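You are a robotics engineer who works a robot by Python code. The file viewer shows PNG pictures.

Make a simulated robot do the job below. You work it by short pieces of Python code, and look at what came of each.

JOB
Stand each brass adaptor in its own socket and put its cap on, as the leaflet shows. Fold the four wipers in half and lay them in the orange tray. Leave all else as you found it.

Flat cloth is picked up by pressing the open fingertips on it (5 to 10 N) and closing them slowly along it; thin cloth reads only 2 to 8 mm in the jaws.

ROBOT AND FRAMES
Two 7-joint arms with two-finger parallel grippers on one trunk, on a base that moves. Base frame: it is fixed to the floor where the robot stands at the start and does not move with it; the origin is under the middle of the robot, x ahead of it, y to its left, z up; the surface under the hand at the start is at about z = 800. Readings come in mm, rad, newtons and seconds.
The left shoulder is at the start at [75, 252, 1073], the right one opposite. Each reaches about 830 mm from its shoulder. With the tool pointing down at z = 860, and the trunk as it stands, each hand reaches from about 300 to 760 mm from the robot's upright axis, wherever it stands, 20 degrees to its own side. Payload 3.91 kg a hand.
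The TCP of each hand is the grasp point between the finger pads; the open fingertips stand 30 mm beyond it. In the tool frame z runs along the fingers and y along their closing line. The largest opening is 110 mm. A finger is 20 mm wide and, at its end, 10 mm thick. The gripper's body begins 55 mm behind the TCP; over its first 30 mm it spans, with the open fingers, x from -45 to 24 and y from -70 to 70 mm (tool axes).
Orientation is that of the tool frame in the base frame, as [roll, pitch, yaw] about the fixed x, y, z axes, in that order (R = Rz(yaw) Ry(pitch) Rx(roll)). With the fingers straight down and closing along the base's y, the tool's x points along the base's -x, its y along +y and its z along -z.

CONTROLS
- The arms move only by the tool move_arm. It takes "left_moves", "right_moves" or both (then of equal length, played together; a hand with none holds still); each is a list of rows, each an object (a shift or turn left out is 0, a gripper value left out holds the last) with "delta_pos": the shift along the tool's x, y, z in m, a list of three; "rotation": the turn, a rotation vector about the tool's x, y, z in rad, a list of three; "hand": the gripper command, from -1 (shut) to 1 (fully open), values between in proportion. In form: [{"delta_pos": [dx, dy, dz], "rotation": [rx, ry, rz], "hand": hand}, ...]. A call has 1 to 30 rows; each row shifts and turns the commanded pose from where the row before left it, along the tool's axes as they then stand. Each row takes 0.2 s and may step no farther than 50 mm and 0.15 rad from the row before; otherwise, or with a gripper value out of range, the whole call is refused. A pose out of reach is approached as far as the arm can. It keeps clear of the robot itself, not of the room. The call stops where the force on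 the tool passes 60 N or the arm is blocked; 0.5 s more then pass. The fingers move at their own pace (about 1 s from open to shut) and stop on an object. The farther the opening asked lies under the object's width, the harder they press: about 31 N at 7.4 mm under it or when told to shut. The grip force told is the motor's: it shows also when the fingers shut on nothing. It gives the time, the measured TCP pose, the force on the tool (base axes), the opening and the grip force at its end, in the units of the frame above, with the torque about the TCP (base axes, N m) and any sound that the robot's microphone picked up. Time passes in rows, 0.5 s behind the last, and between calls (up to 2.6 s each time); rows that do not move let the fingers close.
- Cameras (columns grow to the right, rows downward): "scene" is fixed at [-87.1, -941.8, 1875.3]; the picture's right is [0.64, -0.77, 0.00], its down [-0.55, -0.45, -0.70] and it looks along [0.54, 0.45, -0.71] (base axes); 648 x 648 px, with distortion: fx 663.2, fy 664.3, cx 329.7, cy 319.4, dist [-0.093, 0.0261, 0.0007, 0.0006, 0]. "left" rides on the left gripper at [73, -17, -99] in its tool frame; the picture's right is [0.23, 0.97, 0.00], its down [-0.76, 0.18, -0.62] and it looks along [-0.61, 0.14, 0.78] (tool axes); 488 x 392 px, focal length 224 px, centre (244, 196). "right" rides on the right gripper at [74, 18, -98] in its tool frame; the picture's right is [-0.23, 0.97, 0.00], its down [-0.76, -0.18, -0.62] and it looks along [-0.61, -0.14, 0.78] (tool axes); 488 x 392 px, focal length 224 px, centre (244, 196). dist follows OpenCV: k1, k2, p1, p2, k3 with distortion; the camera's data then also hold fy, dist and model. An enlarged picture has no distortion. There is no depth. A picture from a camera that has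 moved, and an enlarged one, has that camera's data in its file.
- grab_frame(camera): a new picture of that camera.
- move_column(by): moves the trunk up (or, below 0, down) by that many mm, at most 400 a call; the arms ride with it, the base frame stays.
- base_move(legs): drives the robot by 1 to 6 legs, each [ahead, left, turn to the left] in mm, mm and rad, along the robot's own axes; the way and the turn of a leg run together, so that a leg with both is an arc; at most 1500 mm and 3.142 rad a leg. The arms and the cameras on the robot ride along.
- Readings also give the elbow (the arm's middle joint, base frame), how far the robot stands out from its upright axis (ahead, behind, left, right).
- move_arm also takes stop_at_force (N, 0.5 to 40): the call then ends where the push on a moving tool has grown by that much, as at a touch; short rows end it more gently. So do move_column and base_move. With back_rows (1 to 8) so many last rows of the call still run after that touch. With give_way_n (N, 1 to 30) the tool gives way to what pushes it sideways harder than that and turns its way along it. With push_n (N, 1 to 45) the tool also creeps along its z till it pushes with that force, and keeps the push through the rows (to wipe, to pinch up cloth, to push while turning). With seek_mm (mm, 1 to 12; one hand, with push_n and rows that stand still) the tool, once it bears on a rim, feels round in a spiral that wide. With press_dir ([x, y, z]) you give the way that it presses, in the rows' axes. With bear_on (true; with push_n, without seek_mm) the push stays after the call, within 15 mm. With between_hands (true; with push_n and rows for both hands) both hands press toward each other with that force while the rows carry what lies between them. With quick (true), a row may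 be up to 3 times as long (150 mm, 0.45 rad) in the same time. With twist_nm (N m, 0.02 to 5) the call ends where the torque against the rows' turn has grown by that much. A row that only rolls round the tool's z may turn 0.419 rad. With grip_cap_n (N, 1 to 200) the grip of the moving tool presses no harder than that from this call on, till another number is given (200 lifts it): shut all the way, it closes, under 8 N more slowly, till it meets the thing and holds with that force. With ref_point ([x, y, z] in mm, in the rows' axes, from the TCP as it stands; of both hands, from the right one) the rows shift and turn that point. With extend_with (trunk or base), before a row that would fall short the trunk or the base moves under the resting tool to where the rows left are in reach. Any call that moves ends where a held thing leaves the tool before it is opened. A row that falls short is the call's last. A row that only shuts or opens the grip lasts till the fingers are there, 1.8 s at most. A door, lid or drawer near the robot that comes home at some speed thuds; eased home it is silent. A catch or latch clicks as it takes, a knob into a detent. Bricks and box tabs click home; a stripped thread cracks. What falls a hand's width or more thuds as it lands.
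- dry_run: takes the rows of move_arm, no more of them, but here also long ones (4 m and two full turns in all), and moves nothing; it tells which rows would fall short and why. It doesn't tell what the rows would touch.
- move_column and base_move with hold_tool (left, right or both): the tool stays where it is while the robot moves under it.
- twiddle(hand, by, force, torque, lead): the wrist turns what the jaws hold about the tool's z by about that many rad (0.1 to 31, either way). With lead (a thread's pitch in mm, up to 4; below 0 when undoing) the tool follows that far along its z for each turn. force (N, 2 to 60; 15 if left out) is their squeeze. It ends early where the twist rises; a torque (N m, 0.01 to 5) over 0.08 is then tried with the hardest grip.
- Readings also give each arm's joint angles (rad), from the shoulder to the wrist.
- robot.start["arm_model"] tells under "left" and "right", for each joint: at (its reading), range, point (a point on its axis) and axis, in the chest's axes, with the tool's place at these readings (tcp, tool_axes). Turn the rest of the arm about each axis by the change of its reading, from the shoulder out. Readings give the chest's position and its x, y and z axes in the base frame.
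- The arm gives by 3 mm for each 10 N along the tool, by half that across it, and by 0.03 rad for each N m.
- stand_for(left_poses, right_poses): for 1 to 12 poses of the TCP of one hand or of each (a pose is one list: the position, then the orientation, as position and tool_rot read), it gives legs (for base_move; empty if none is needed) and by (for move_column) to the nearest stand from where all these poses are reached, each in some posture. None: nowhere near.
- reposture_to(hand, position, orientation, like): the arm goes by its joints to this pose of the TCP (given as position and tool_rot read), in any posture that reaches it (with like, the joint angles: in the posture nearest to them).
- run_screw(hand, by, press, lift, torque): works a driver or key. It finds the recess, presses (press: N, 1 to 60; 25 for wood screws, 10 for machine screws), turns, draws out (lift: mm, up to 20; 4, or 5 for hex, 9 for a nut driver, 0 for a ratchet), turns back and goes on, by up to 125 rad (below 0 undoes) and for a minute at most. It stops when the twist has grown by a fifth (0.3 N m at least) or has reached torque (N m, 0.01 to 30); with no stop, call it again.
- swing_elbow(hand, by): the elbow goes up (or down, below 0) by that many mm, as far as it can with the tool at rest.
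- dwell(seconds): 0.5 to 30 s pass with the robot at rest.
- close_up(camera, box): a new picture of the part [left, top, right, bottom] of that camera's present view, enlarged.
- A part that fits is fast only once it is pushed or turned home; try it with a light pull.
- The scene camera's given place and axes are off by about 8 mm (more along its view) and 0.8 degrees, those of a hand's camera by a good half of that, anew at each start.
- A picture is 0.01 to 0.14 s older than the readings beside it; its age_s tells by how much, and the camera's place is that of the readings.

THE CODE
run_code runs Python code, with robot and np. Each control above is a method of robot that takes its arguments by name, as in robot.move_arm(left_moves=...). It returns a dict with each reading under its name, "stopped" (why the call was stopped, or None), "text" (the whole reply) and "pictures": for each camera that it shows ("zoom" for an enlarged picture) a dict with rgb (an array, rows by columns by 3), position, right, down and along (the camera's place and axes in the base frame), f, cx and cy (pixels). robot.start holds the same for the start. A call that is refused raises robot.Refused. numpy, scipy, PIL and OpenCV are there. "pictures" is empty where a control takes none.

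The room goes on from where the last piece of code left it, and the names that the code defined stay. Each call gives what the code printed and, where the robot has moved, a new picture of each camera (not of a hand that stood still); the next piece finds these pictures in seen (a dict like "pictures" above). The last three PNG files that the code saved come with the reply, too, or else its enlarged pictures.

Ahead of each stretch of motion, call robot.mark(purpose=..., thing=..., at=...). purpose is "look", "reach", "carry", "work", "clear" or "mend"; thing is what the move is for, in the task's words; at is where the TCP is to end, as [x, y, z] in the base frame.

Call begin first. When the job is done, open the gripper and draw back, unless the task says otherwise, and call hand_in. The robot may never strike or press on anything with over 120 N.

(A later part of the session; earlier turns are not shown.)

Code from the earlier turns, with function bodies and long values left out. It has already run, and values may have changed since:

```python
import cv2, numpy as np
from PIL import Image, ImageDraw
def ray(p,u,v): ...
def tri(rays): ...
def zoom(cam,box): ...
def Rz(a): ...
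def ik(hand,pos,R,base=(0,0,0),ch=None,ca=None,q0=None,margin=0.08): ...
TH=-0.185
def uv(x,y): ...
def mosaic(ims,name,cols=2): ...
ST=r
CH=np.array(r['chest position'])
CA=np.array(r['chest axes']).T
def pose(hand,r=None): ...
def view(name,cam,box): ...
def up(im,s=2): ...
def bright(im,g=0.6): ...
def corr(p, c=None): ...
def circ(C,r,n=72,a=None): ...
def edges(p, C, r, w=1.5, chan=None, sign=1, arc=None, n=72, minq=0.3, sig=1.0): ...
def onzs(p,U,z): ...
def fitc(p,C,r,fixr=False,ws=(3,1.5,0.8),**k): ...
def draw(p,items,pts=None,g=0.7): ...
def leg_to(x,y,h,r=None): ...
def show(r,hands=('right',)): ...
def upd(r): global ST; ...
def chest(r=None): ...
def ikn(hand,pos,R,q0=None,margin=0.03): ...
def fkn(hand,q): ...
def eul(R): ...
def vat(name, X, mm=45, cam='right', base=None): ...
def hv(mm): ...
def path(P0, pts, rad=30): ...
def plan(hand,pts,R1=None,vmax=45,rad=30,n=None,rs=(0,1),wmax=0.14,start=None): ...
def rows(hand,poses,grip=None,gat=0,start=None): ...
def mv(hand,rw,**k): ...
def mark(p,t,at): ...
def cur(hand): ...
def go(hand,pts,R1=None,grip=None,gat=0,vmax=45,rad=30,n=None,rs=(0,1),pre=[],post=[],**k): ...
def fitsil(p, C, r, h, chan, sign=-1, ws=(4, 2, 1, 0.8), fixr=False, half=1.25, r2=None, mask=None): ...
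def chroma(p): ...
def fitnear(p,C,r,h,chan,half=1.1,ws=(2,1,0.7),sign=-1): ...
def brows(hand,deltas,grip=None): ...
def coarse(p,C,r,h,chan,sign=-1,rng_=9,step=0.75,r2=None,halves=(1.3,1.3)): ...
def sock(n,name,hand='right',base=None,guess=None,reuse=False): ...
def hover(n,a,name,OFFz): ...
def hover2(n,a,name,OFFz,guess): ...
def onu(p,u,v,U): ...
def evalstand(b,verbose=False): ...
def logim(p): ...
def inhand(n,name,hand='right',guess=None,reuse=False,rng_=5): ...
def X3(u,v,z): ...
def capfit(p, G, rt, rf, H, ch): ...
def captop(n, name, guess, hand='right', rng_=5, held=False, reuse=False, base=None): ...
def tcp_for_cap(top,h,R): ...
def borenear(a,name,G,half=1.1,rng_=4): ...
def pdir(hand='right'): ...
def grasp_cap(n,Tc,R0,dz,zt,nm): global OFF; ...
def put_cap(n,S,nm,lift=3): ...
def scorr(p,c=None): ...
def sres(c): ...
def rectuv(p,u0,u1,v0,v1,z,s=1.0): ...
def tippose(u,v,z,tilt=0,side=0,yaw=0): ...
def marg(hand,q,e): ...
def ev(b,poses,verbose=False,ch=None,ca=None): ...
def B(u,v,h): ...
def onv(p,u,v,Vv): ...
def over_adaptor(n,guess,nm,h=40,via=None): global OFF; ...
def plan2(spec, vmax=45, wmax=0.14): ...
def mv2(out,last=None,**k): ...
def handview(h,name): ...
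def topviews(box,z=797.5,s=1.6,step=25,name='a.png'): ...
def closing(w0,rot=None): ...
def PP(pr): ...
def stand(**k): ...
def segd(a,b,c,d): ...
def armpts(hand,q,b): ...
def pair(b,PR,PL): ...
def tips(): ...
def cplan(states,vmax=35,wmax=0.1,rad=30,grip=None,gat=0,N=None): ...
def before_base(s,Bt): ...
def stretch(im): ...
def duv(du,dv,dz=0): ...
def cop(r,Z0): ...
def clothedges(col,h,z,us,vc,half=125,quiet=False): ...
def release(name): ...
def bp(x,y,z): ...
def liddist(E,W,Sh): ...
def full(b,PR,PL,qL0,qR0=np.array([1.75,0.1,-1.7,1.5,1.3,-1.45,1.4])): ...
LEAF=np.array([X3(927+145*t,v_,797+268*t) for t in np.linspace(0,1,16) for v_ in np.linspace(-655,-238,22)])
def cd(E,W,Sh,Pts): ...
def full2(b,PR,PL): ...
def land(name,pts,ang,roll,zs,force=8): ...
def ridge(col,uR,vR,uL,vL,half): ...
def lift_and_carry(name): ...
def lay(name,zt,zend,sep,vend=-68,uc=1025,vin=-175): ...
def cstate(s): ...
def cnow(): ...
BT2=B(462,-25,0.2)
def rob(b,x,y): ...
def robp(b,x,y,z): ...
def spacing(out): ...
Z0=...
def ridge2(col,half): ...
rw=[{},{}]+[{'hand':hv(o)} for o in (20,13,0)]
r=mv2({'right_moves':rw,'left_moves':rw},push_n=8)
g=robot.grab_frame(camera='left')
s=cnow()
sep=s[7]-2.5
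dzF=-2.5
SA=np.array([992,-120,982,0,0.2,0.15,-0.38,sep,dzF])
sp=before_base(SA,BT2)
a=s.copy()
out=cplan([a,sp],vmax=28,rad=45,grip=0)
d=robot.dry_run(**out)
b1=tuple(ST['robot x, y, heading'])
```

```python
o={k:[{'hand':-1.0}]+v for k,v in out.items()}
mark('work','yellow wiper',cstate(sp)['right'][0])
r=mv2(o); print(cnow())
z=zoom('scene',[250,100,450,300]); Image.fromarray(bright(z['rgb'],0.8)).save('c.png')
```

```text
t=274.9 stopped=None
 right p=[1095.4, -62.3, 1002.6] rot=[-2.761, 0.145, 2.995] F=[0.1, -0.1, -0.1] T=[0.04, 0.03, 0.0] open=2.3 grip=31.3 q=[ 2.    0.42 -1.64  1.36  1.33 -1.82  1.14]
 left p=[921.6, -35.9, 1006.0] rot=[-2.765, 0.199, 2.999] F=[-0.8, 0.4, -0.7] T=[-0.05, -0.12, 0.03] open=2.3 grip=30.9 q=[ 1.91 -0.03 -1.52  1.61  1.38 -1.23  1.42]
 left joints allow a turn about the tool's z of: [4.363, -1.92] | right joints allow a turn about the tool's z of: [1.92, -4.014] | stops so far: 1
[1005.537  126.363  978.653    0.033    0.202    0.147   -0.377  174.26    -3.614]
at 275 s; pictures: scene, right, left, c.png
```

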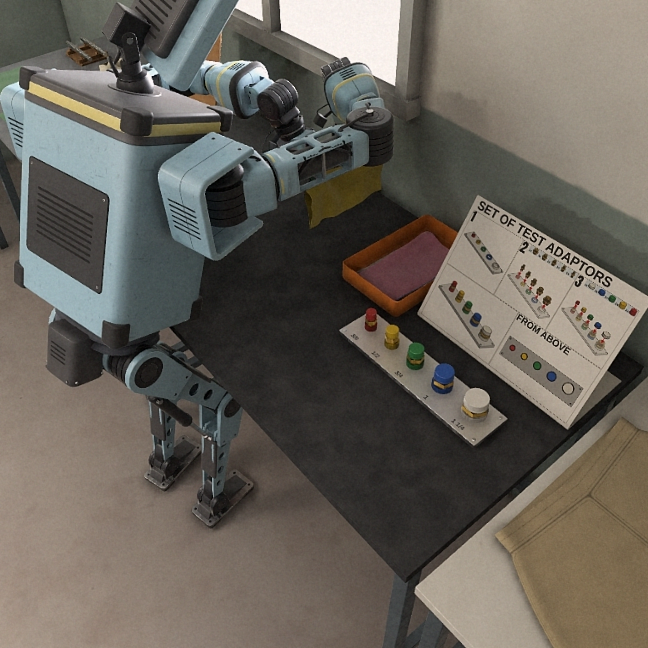

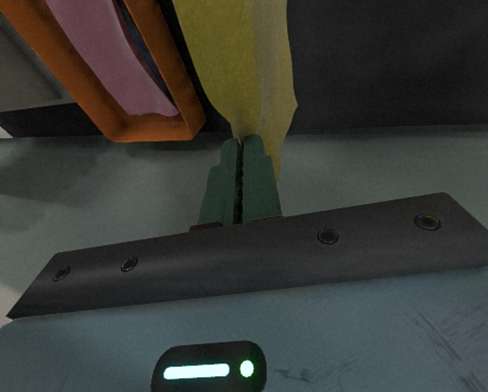

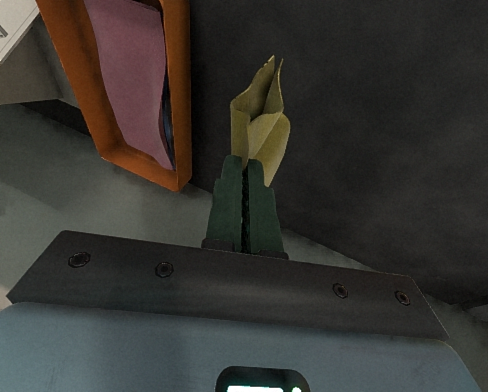

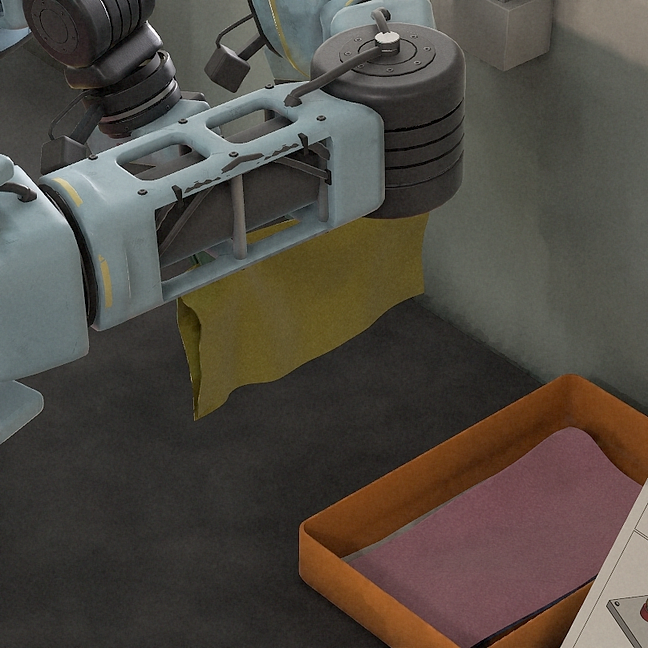

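```python
qr=np.array(ST['right_joint angles']); E_,W_,T_=armpts('right',qr,BT2)
S_=Rz(BT2[2])@np.array([53,-252,1177])+[BT2[0],BT2[1],0]
print('elbow',uv(*E_[:2]).round(),E_[2].round(),'wrist',uv(*W_[:2]).round(),W_[2].round(),'leaf',cd(E_,W_,S_,LEAF))
if cd(E_,W_,S_,LEAF)>130:
    mark('carry','yellow wiper',cstate(SA)['right'][0])
    r=upd(robot.base_move(legs=[leg_to(*BT2)])); show(r,('right','left')); print(uv(*r['robot x, y, heading'][:2]),r['robot x, y, heading'][2]-TH); print(cnow())
    z=zoom('scene',[310,120,510,320]); Image.fromarray(bright(z['rgb'],0.8)).save('c.png')
    topviews((850,1220,-270,30),z=842,s=1.7,step=50,name='b.png')
```

```text
elbow [ 895. -306.] 1187.0 wrist [1052.  -40.] 1175.0 leaf 165
t=277.5 stopped=None
 right p=[1039.4, -301.1, 1002.0] rot=[-2.759, 0.145, 2.96] F=[0.1, 0.1, -0.1] T=[0.03, 0.03, 0.0] open=2.3 grip=31.4 q=[ 2.    0.42 -1.64  1.36  1.33 -1.82  1.14]
 left p=[867.4, -268.7, 1005.8] rot=[-2.763, 0.199, 2.962] F=[-0.5, 0.1, -0.4] T=[0.02, -0.09, 0.04] open=2.3 grip=31.1 q=[ 1.91 -0.03 -1.52  1.62  1.38 -1.23  1.42]
 stops so far: 1
[464.601 -24.862] 0.201
[ 994.353 -115.786  978.475   -0.002    0.202    0.147   -0.379  173.514   -4.013]
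at 278 s; pictures: scene, right, left, c.png, b.png
```

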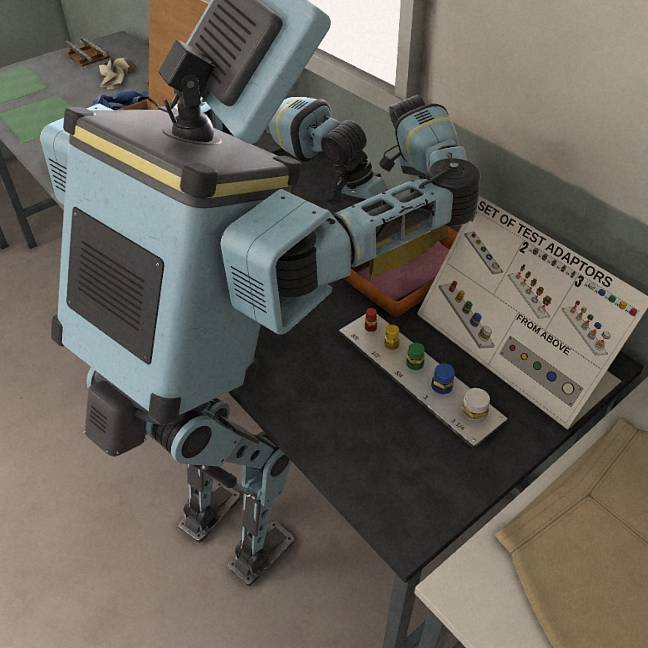

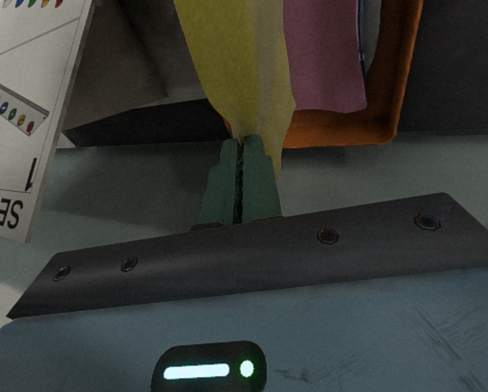

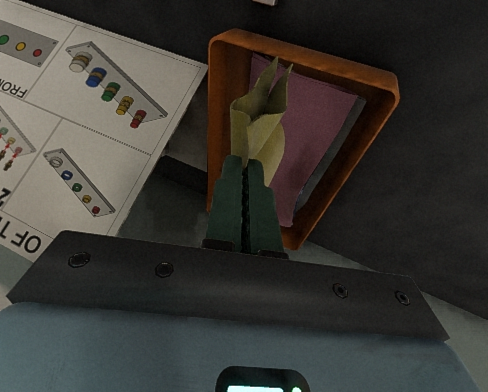

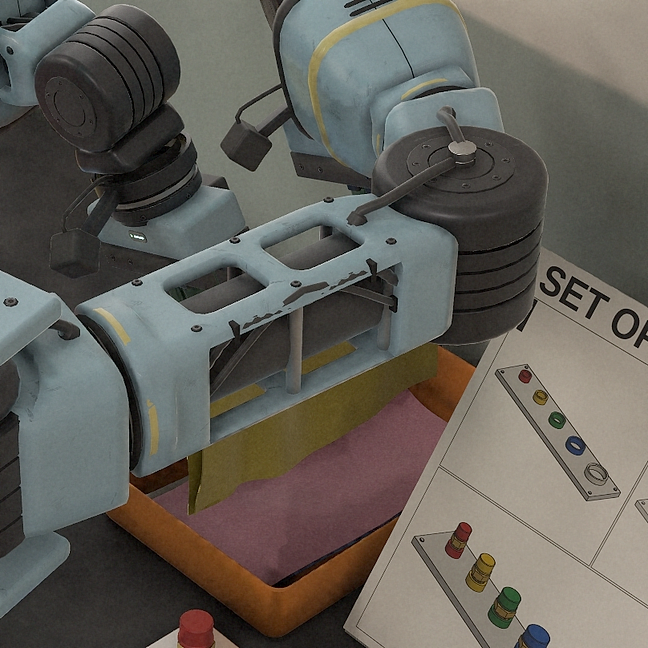

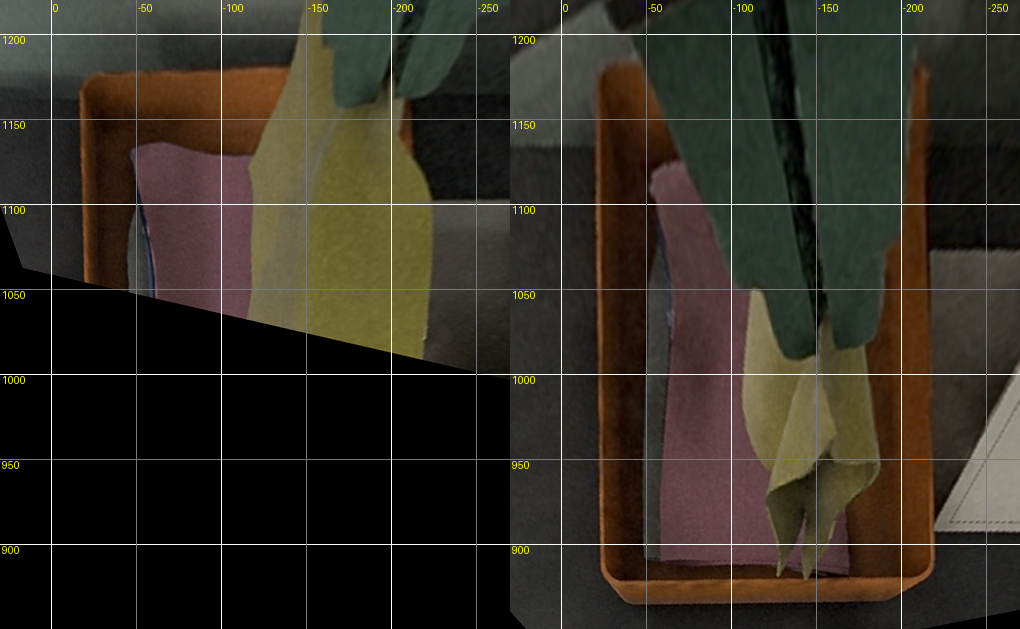

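```python
b2=tuple(ST['robot x, y, heading']); sep=173.5; zt=925; zend=832; uc=1024
S0=[uc-4,-140,972,0,0.2,0.15,-0.40,sep,-3.5]
S1=[uc,-166,zt+22,0,0.2,0.15,-0.43,sep-0.5,-3.5]; S2=[uc,-193,zt+4,0,0.2,0.15,-0.45,sep-0.5,-3.5]
S3=[uc,-158,zt-14,0,0.2,0.15,-0.43,sep,-3.5]; S4=[uc,-69,zend,0,0.2,0.15,-0.35,sep,-3]
q=np.array(ST['right_joint angles']); ql=np.array(ST['left_joint angles'])
Sh=Rz(b2[2])@np.array([53,-252,1177])+[b2[0],b2[1],0]
for s_ in (S0,S1,S2,S3,S4):
    c=cstate(s_); q,e,_=ik('right',*c['right'],base=b2,ch=CH,ca=CA,q0=q,margin=0.02); E_,W_,T_=armpts('right',q,b2)
    ql,el,_=ik('left',*c['left'],base=b2,ch=CH,ca=CA,q0=ql,margin=0.02)
    print(q.round(2),ql.round(2),'E',uv(*E_[:2]).round(),E_[2].round(),'W',uv(*W_[:2]).round(),W_[2].round(),'leaf',cd(E_,W_,Sh,LEAF))
out=cplan([S0,S1,S2,S3,S4],vmax=13,rad=12); d=robot.dry_run(**out); print(len(out['right_moves']),d['text'])
```

```text
[ 2.    0.42 -1.66  1.28  1.3  -1.79  1.06] [ 1.89 -0.09 -1.51  1.48  1.39 -1.2   1.34] E [ 898. -306.] 1186.0 W [1076.  -54.] 1169.0 leaf 152
[ 1.97  0.47 -1.69  1.29  1.26 -1.75  1.04] [ 1.84 -0.15 -1.54  1.39  1.35 -1.13  1.31] E [ 896. -319.] 1175.0 W [1081.  -74.] 1141.0 leaf 129
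[ 1.94  0.52 -1.71  1.32  1.23 -1.73  1.04] [ 1.8  -0.23 -1.56  1.3   1.33 -1.09  1.3 ] E [ 892. -337.] 1167.0 W [1081.  -97.] 1121.0 leaf 109
[ 1.91  0.43 -1.71  1.25  1.23 -1.7   1.06] [ 1.79 -0.13 -1.59  1.39  1.31 -1.08  1.31] E [ 897. -309.] 1156.0 W [1081.  -66.] 1105.0 leaf 116
[ 1.77  0.18 -1.71  0.96  1.2  -1.55  1.06] [ 1.71  0.06 -1.7   1.52  1.22 -1.03  1.29] E [ 893. -227.] 1110.0 W [1080.    6.] 1033.0 leaf 143
22 every row is in reach
at 279 s; pictures: scene
```

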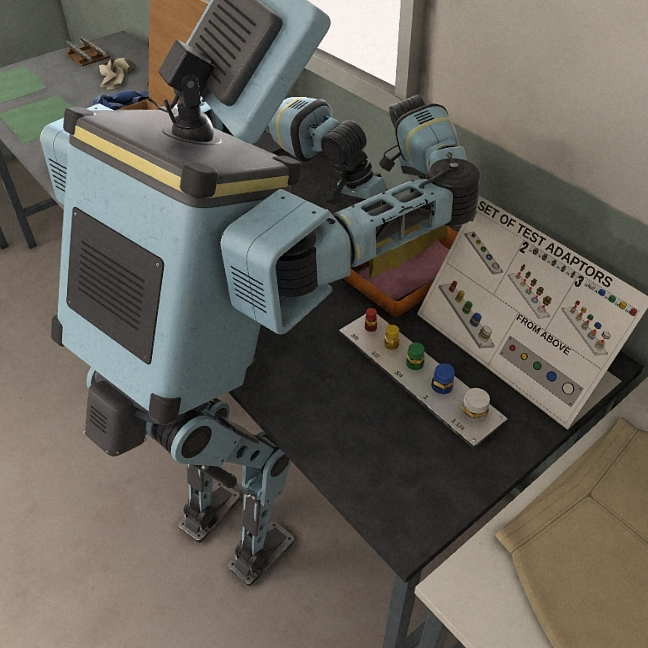

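```python
mark('carry','yellow wiper',cstate(S4)['right'][0])
r=mv2(out); print(cnow())
z=zoom('scene',[330,180,480,330]); Image.fromarray(bright(z['rgb'],0.8)).save('c.png')
topviews((850,1220,-270,30),z=811,s=1.7,step=50,name='b.png')
```

```text
t=283.9 stopped=None
 right p=[1076.8, -262.5, 856.6] rot=[-2.789, 0.15, 2.959] F=[-0.1, 0.0, -0.3] T=[0.01, 0.0, 0.01] open=2.3 grip=30.9 q=[ 1.76  0.19 -1.69  0.95  1.18 -1.55  1.05]
 left p=[904.7, -229.9, 859.6] rot=[-2.787, 0.199, 2.955] F=[-1.1, -0.4, -0.6] T=[0.02, -0.16, 0.06] open=2.3 grip=30.4 q=[ 1.69  0.05 -1.69  1.49  1.22 -1.03  1.26]
 left joints allow a turn about the tool's z of: [4.363, -2.269] | right joints allow a turn about the tool's z of: [2.269, -4.014] | stops so far: 1
[1024.02   -70.141  832.022   -0.002    0.199    0.152   -0.353  173.847   -3.26 ]
at 284 s; pictures: scene, right, left, c.png, b.png
```

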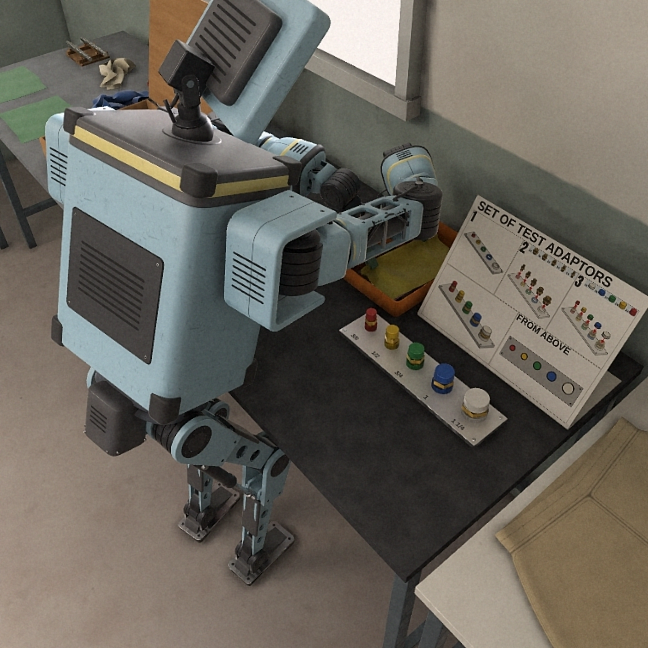

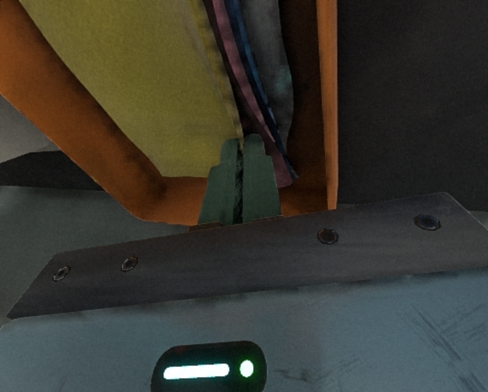

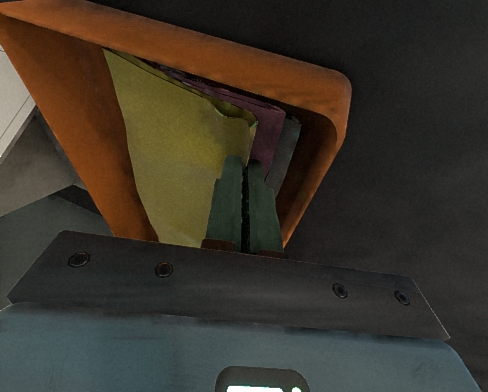

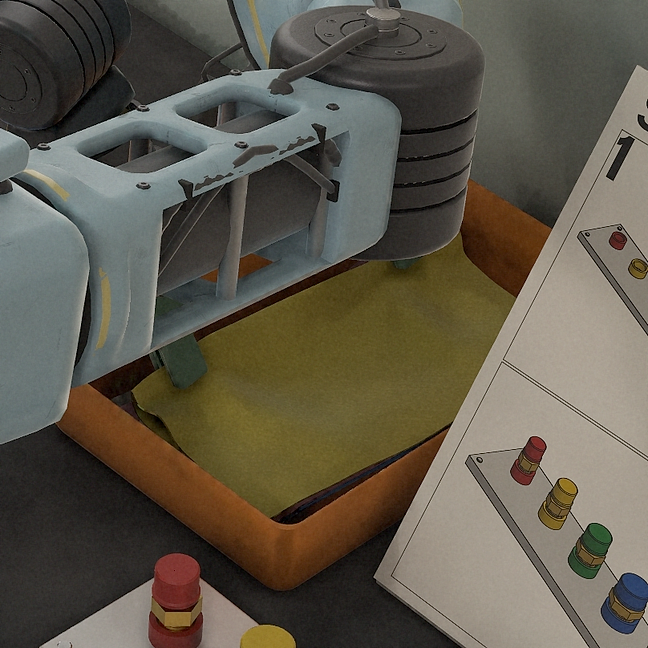

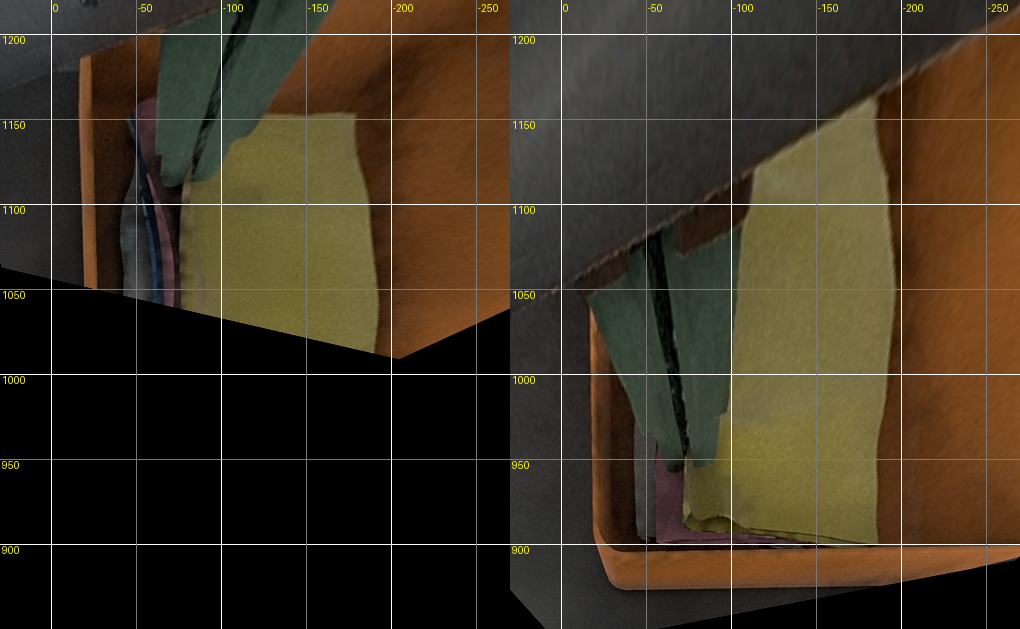

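```python
b=np.array([990,-45,955,0,0.05,0.05,-0.05,180,-3])
s=cnow(); a=s.copy(); a[1]+=12; a[2]+=48; a[0]-=5
o=cplan([a,b],vmax=30,rad=25,grip=52,gat=4); d=robot.dry_run(**o); print(d['text'])
if 'every row' in d['text']:
    mark('clear','yellow wiper',cstate(b)['right'][0])
    r=mv2({'right_moves':[{'hand':hv(15)}],'left_moves':[{'hand':hv(15)}]})
    s=cnow(); a=s.copy(); a[1]+=12; a[2]+=48; a[0]-=5
    r=mv2(cplan([a,b],vmax=30,rad=25,grip=70,gat=4))
    z=zoom('scene',[330,180,480,330]); Image.fromarray(bright(z['rgb'],0.8)).save('c.png')
    topviews((850,1220,-270,30),z=810,s=1.7,step=50,name='b.png')
    a=view('tmpa','left',[110,20,310,180]); b_=view('tmpb','right',[90,20,290,180]); mosaic([up(stretch(a['rgb']),1.4),up(stretch(b_['rgb']),1.4)],'a.png')
```

```text
every row is in reach
t=284.6 stopped=None
 right p=[1076.8, -262.8, 857.1] rot=[-2.789, 0.152, 2.959] F=[0.0, -0.1, -0.1] T=[0.01, 0.01, 0.0] open=15.2 grip=0.1 q=[ 1.76  0.19 -1.69  0.95  1.18 -1.55  1.05]
 left p=[904.6, -230.1, 859.7] rot=[-2.793, 0.203, 2.955] F=[-0.7, 0.2, -0.2] T=[-0.03, -0.1, 0.02] open=15.2 grip=0.0 q=[ 1.7   0.05 -1.69  1.49  1.22 -1.03  1.27]
 left_mean force: [-0.82, -0.12, -0.54] | right_mean force: [-0.04, -0.13, -0.13] | left joints allow a turn about the tool's z of: [4.363, -2.269] | right joints allow a turn about the tool's z of: [2.269, -4.014] | stops so far: 1
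t=286.7 stopped=None
 right p=[1052.4, -242.2, 982.5] rot=[-3.096, 0.047, 2.951] F=[0.3, -0.2, -0.2] T=[0.02, 0.04, -0.01] open=70.1 grip=0.1 q=[ 1.91  0.39 -1.49  1.26  1.44 -1.63  1.08]
 left p=[875.3, -209.2, 985.8] rot=[-3.091, 0.044, 2.957] F=[-0.1, 0.1, -0.1] T=[-0.01, -0.01, -0.01] open=69.7 grip=0.0 q=[ 1.97 -0.04 -1.58  1.52  1.55 -1.5   1.36]
 left joints allow a turn about the tool's z of: [4.363, -1.571] | right joints allow a turn about the tool's z of: [1.92, -4.014] | stops so far: 1
at 287 s; pictures: scene, right, left, c.png, b.png, a.png
```

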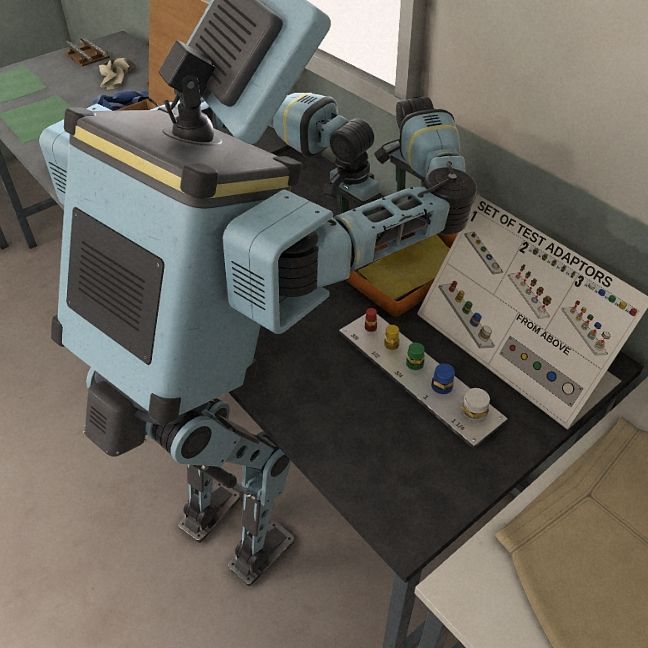

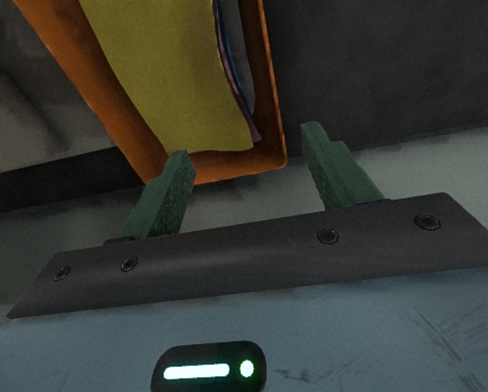

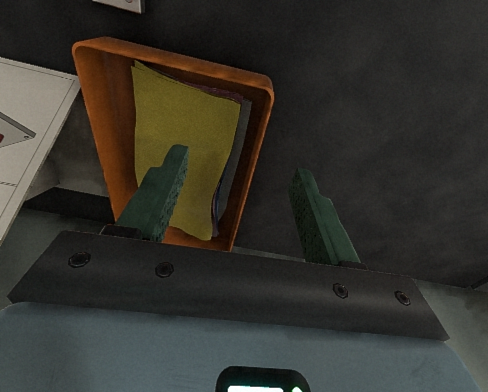

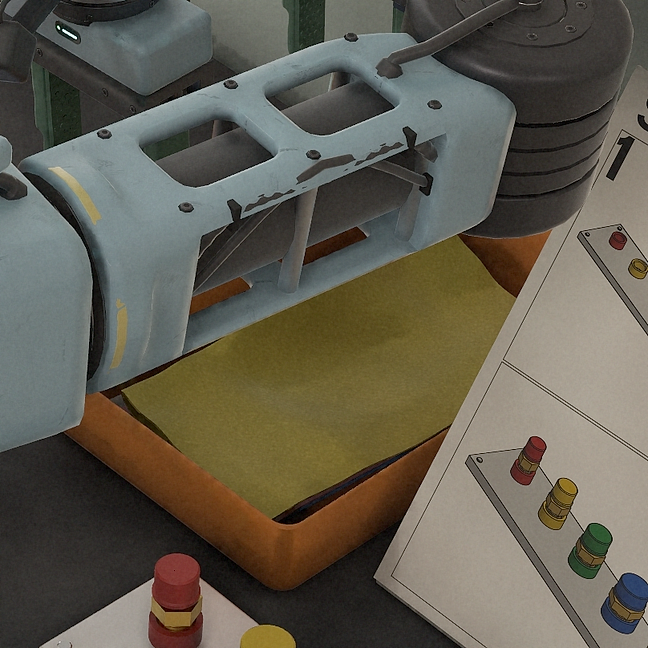

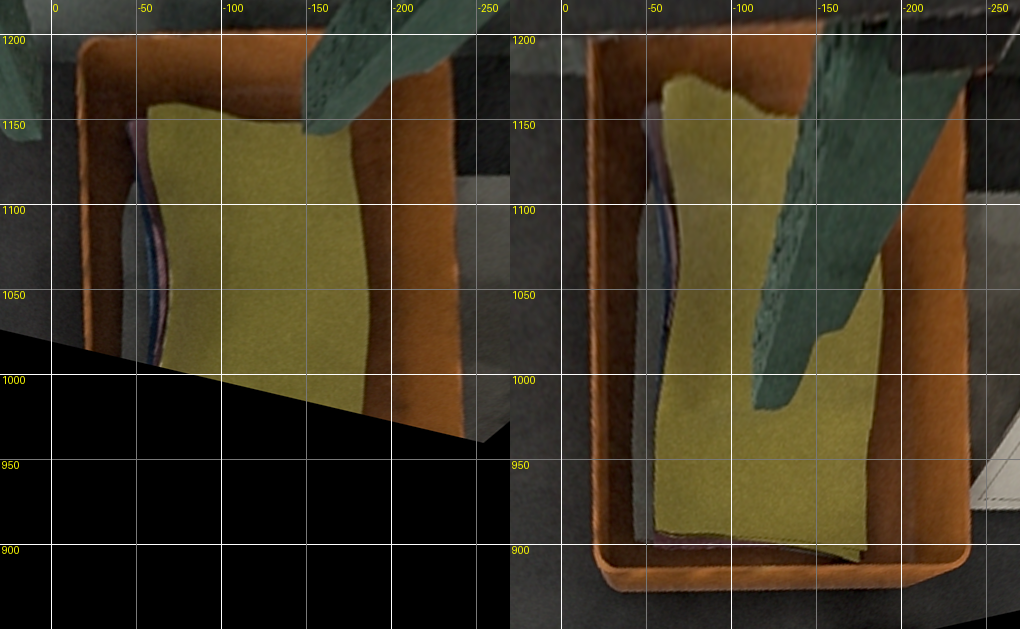

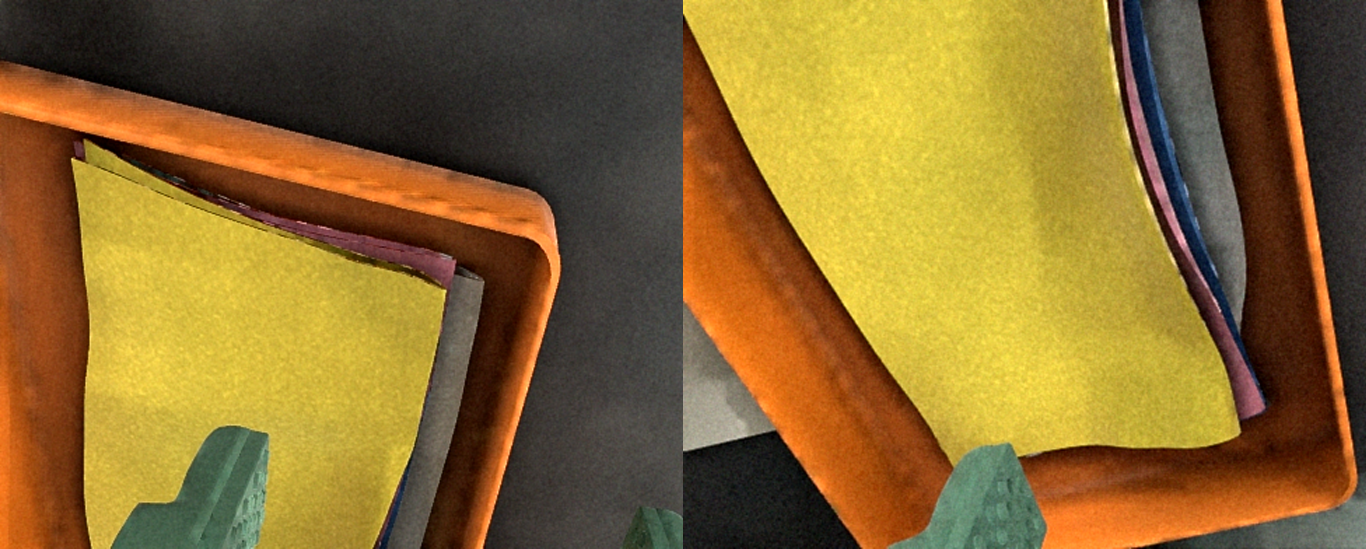

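```python
pa=view('fa','right',[150,60,290,172]); pb=view('fb','left',[150,170,260,258]); pc=view('fc','left',[180,50,290,138])
mosaic([stretch(pa['rgb']),stretch(pb['rgb']),stretch(pc['rgb'])],'a.png')
z=zoom('scene',[330,280,520,470]); Image.fromarray(bright(z['rgb'],0.8)).save('b.png')
s0=robot.start['pictures']['scene']['rgb']; s1=robot.grab_frame(camera='scene')['pictures']['scene']['rgb']
mosaic([s0,s1],'c.png')
```

```text
at 287 s; pictures: a.png, b.png, c.png
```

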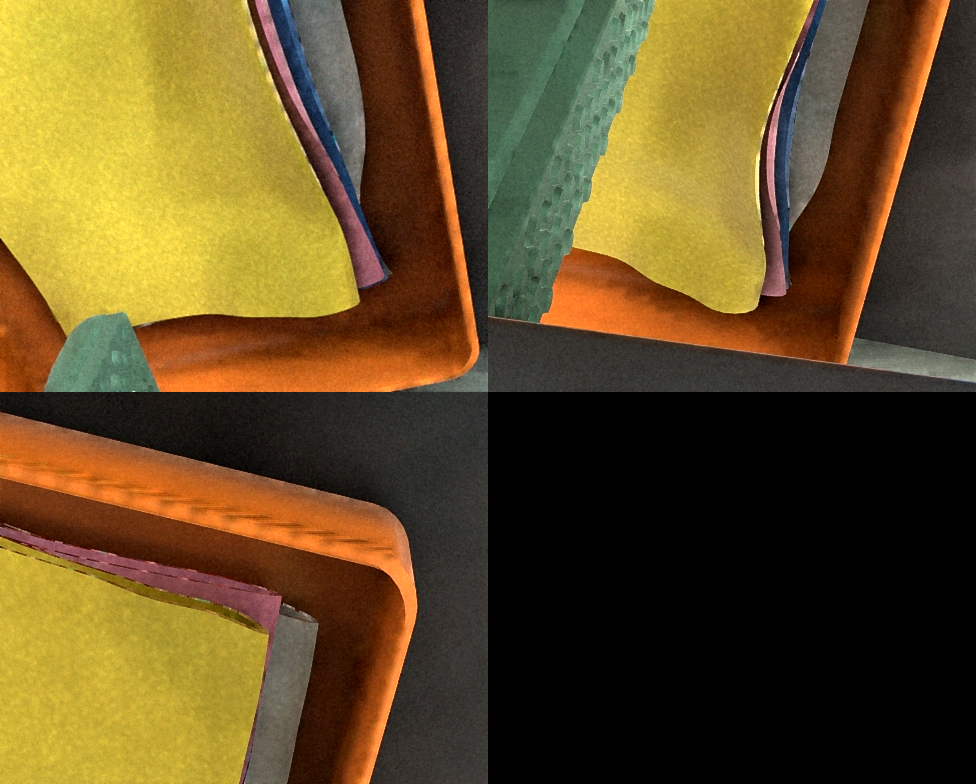

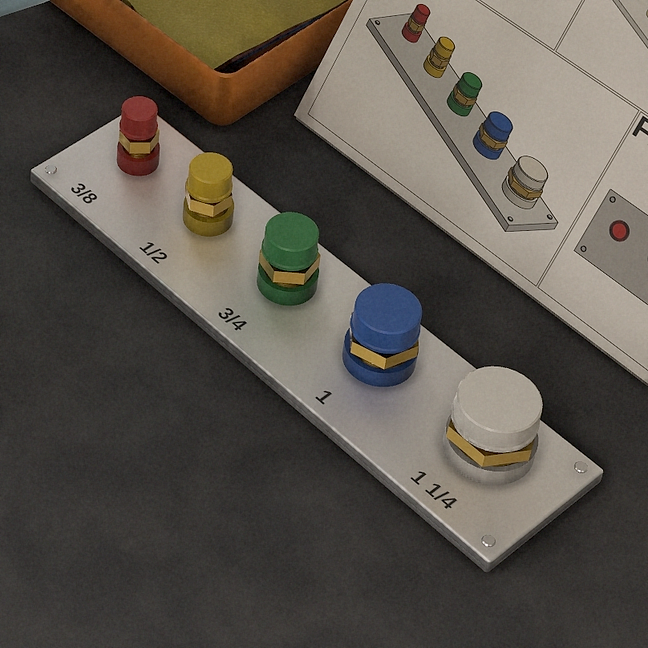

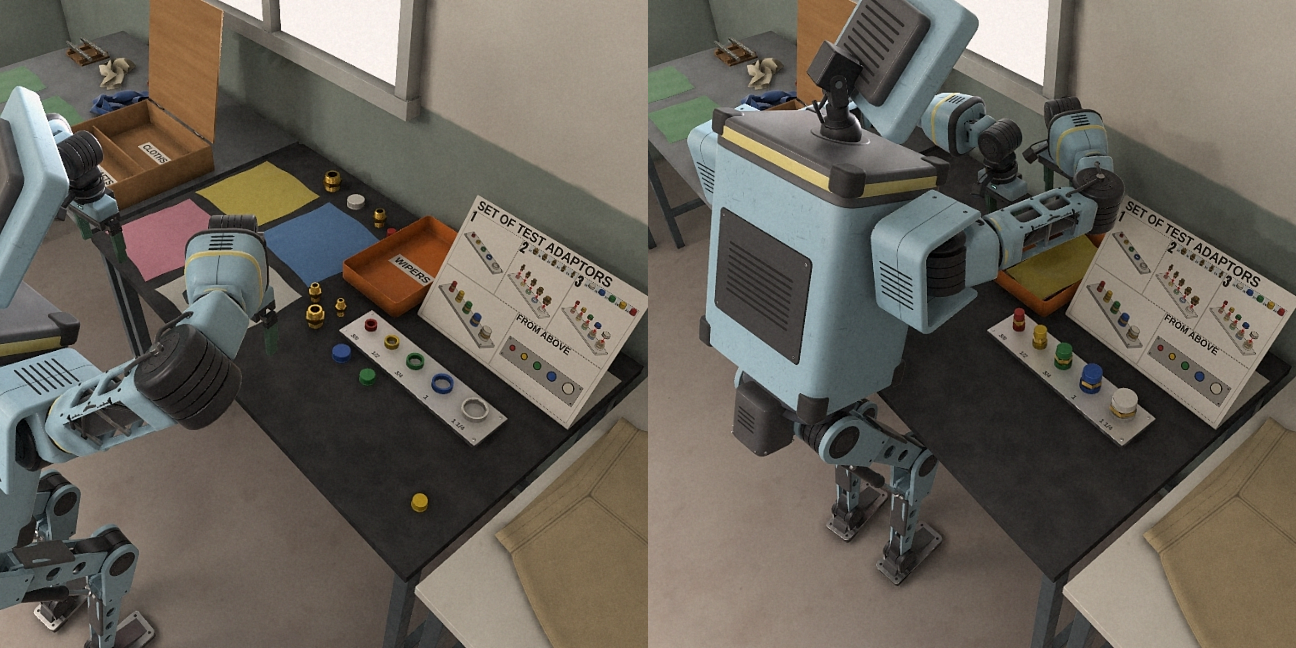

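```python
A_,B_=corr(pa),corr(pb)
for name,a,b in [('yellow far fold corner',(358,302),(270,303)),('pink far fold corner',(384,280),(297,294)),('tray far-left rim',(474,366),(360,364))]:
    X,e=tri([ray(A_,*a),ray(B_,*b)]); print(name,uv(*X[:2]).round(),X[2].round(),np.round(e,1))
```

```text
yellow far fold corner [1150.  -58.] 822.0 [1.4 1.4]
pink far fold corner [1145.  -47.] 819.0 [1.7 1.7]
tray far-left rim [1190.  -16.] 816.0 [1.6 1.6]
at 287 s; pictures: none, as the robot has not moved
```

Request:
hand_in()

```text
Handed in.
```

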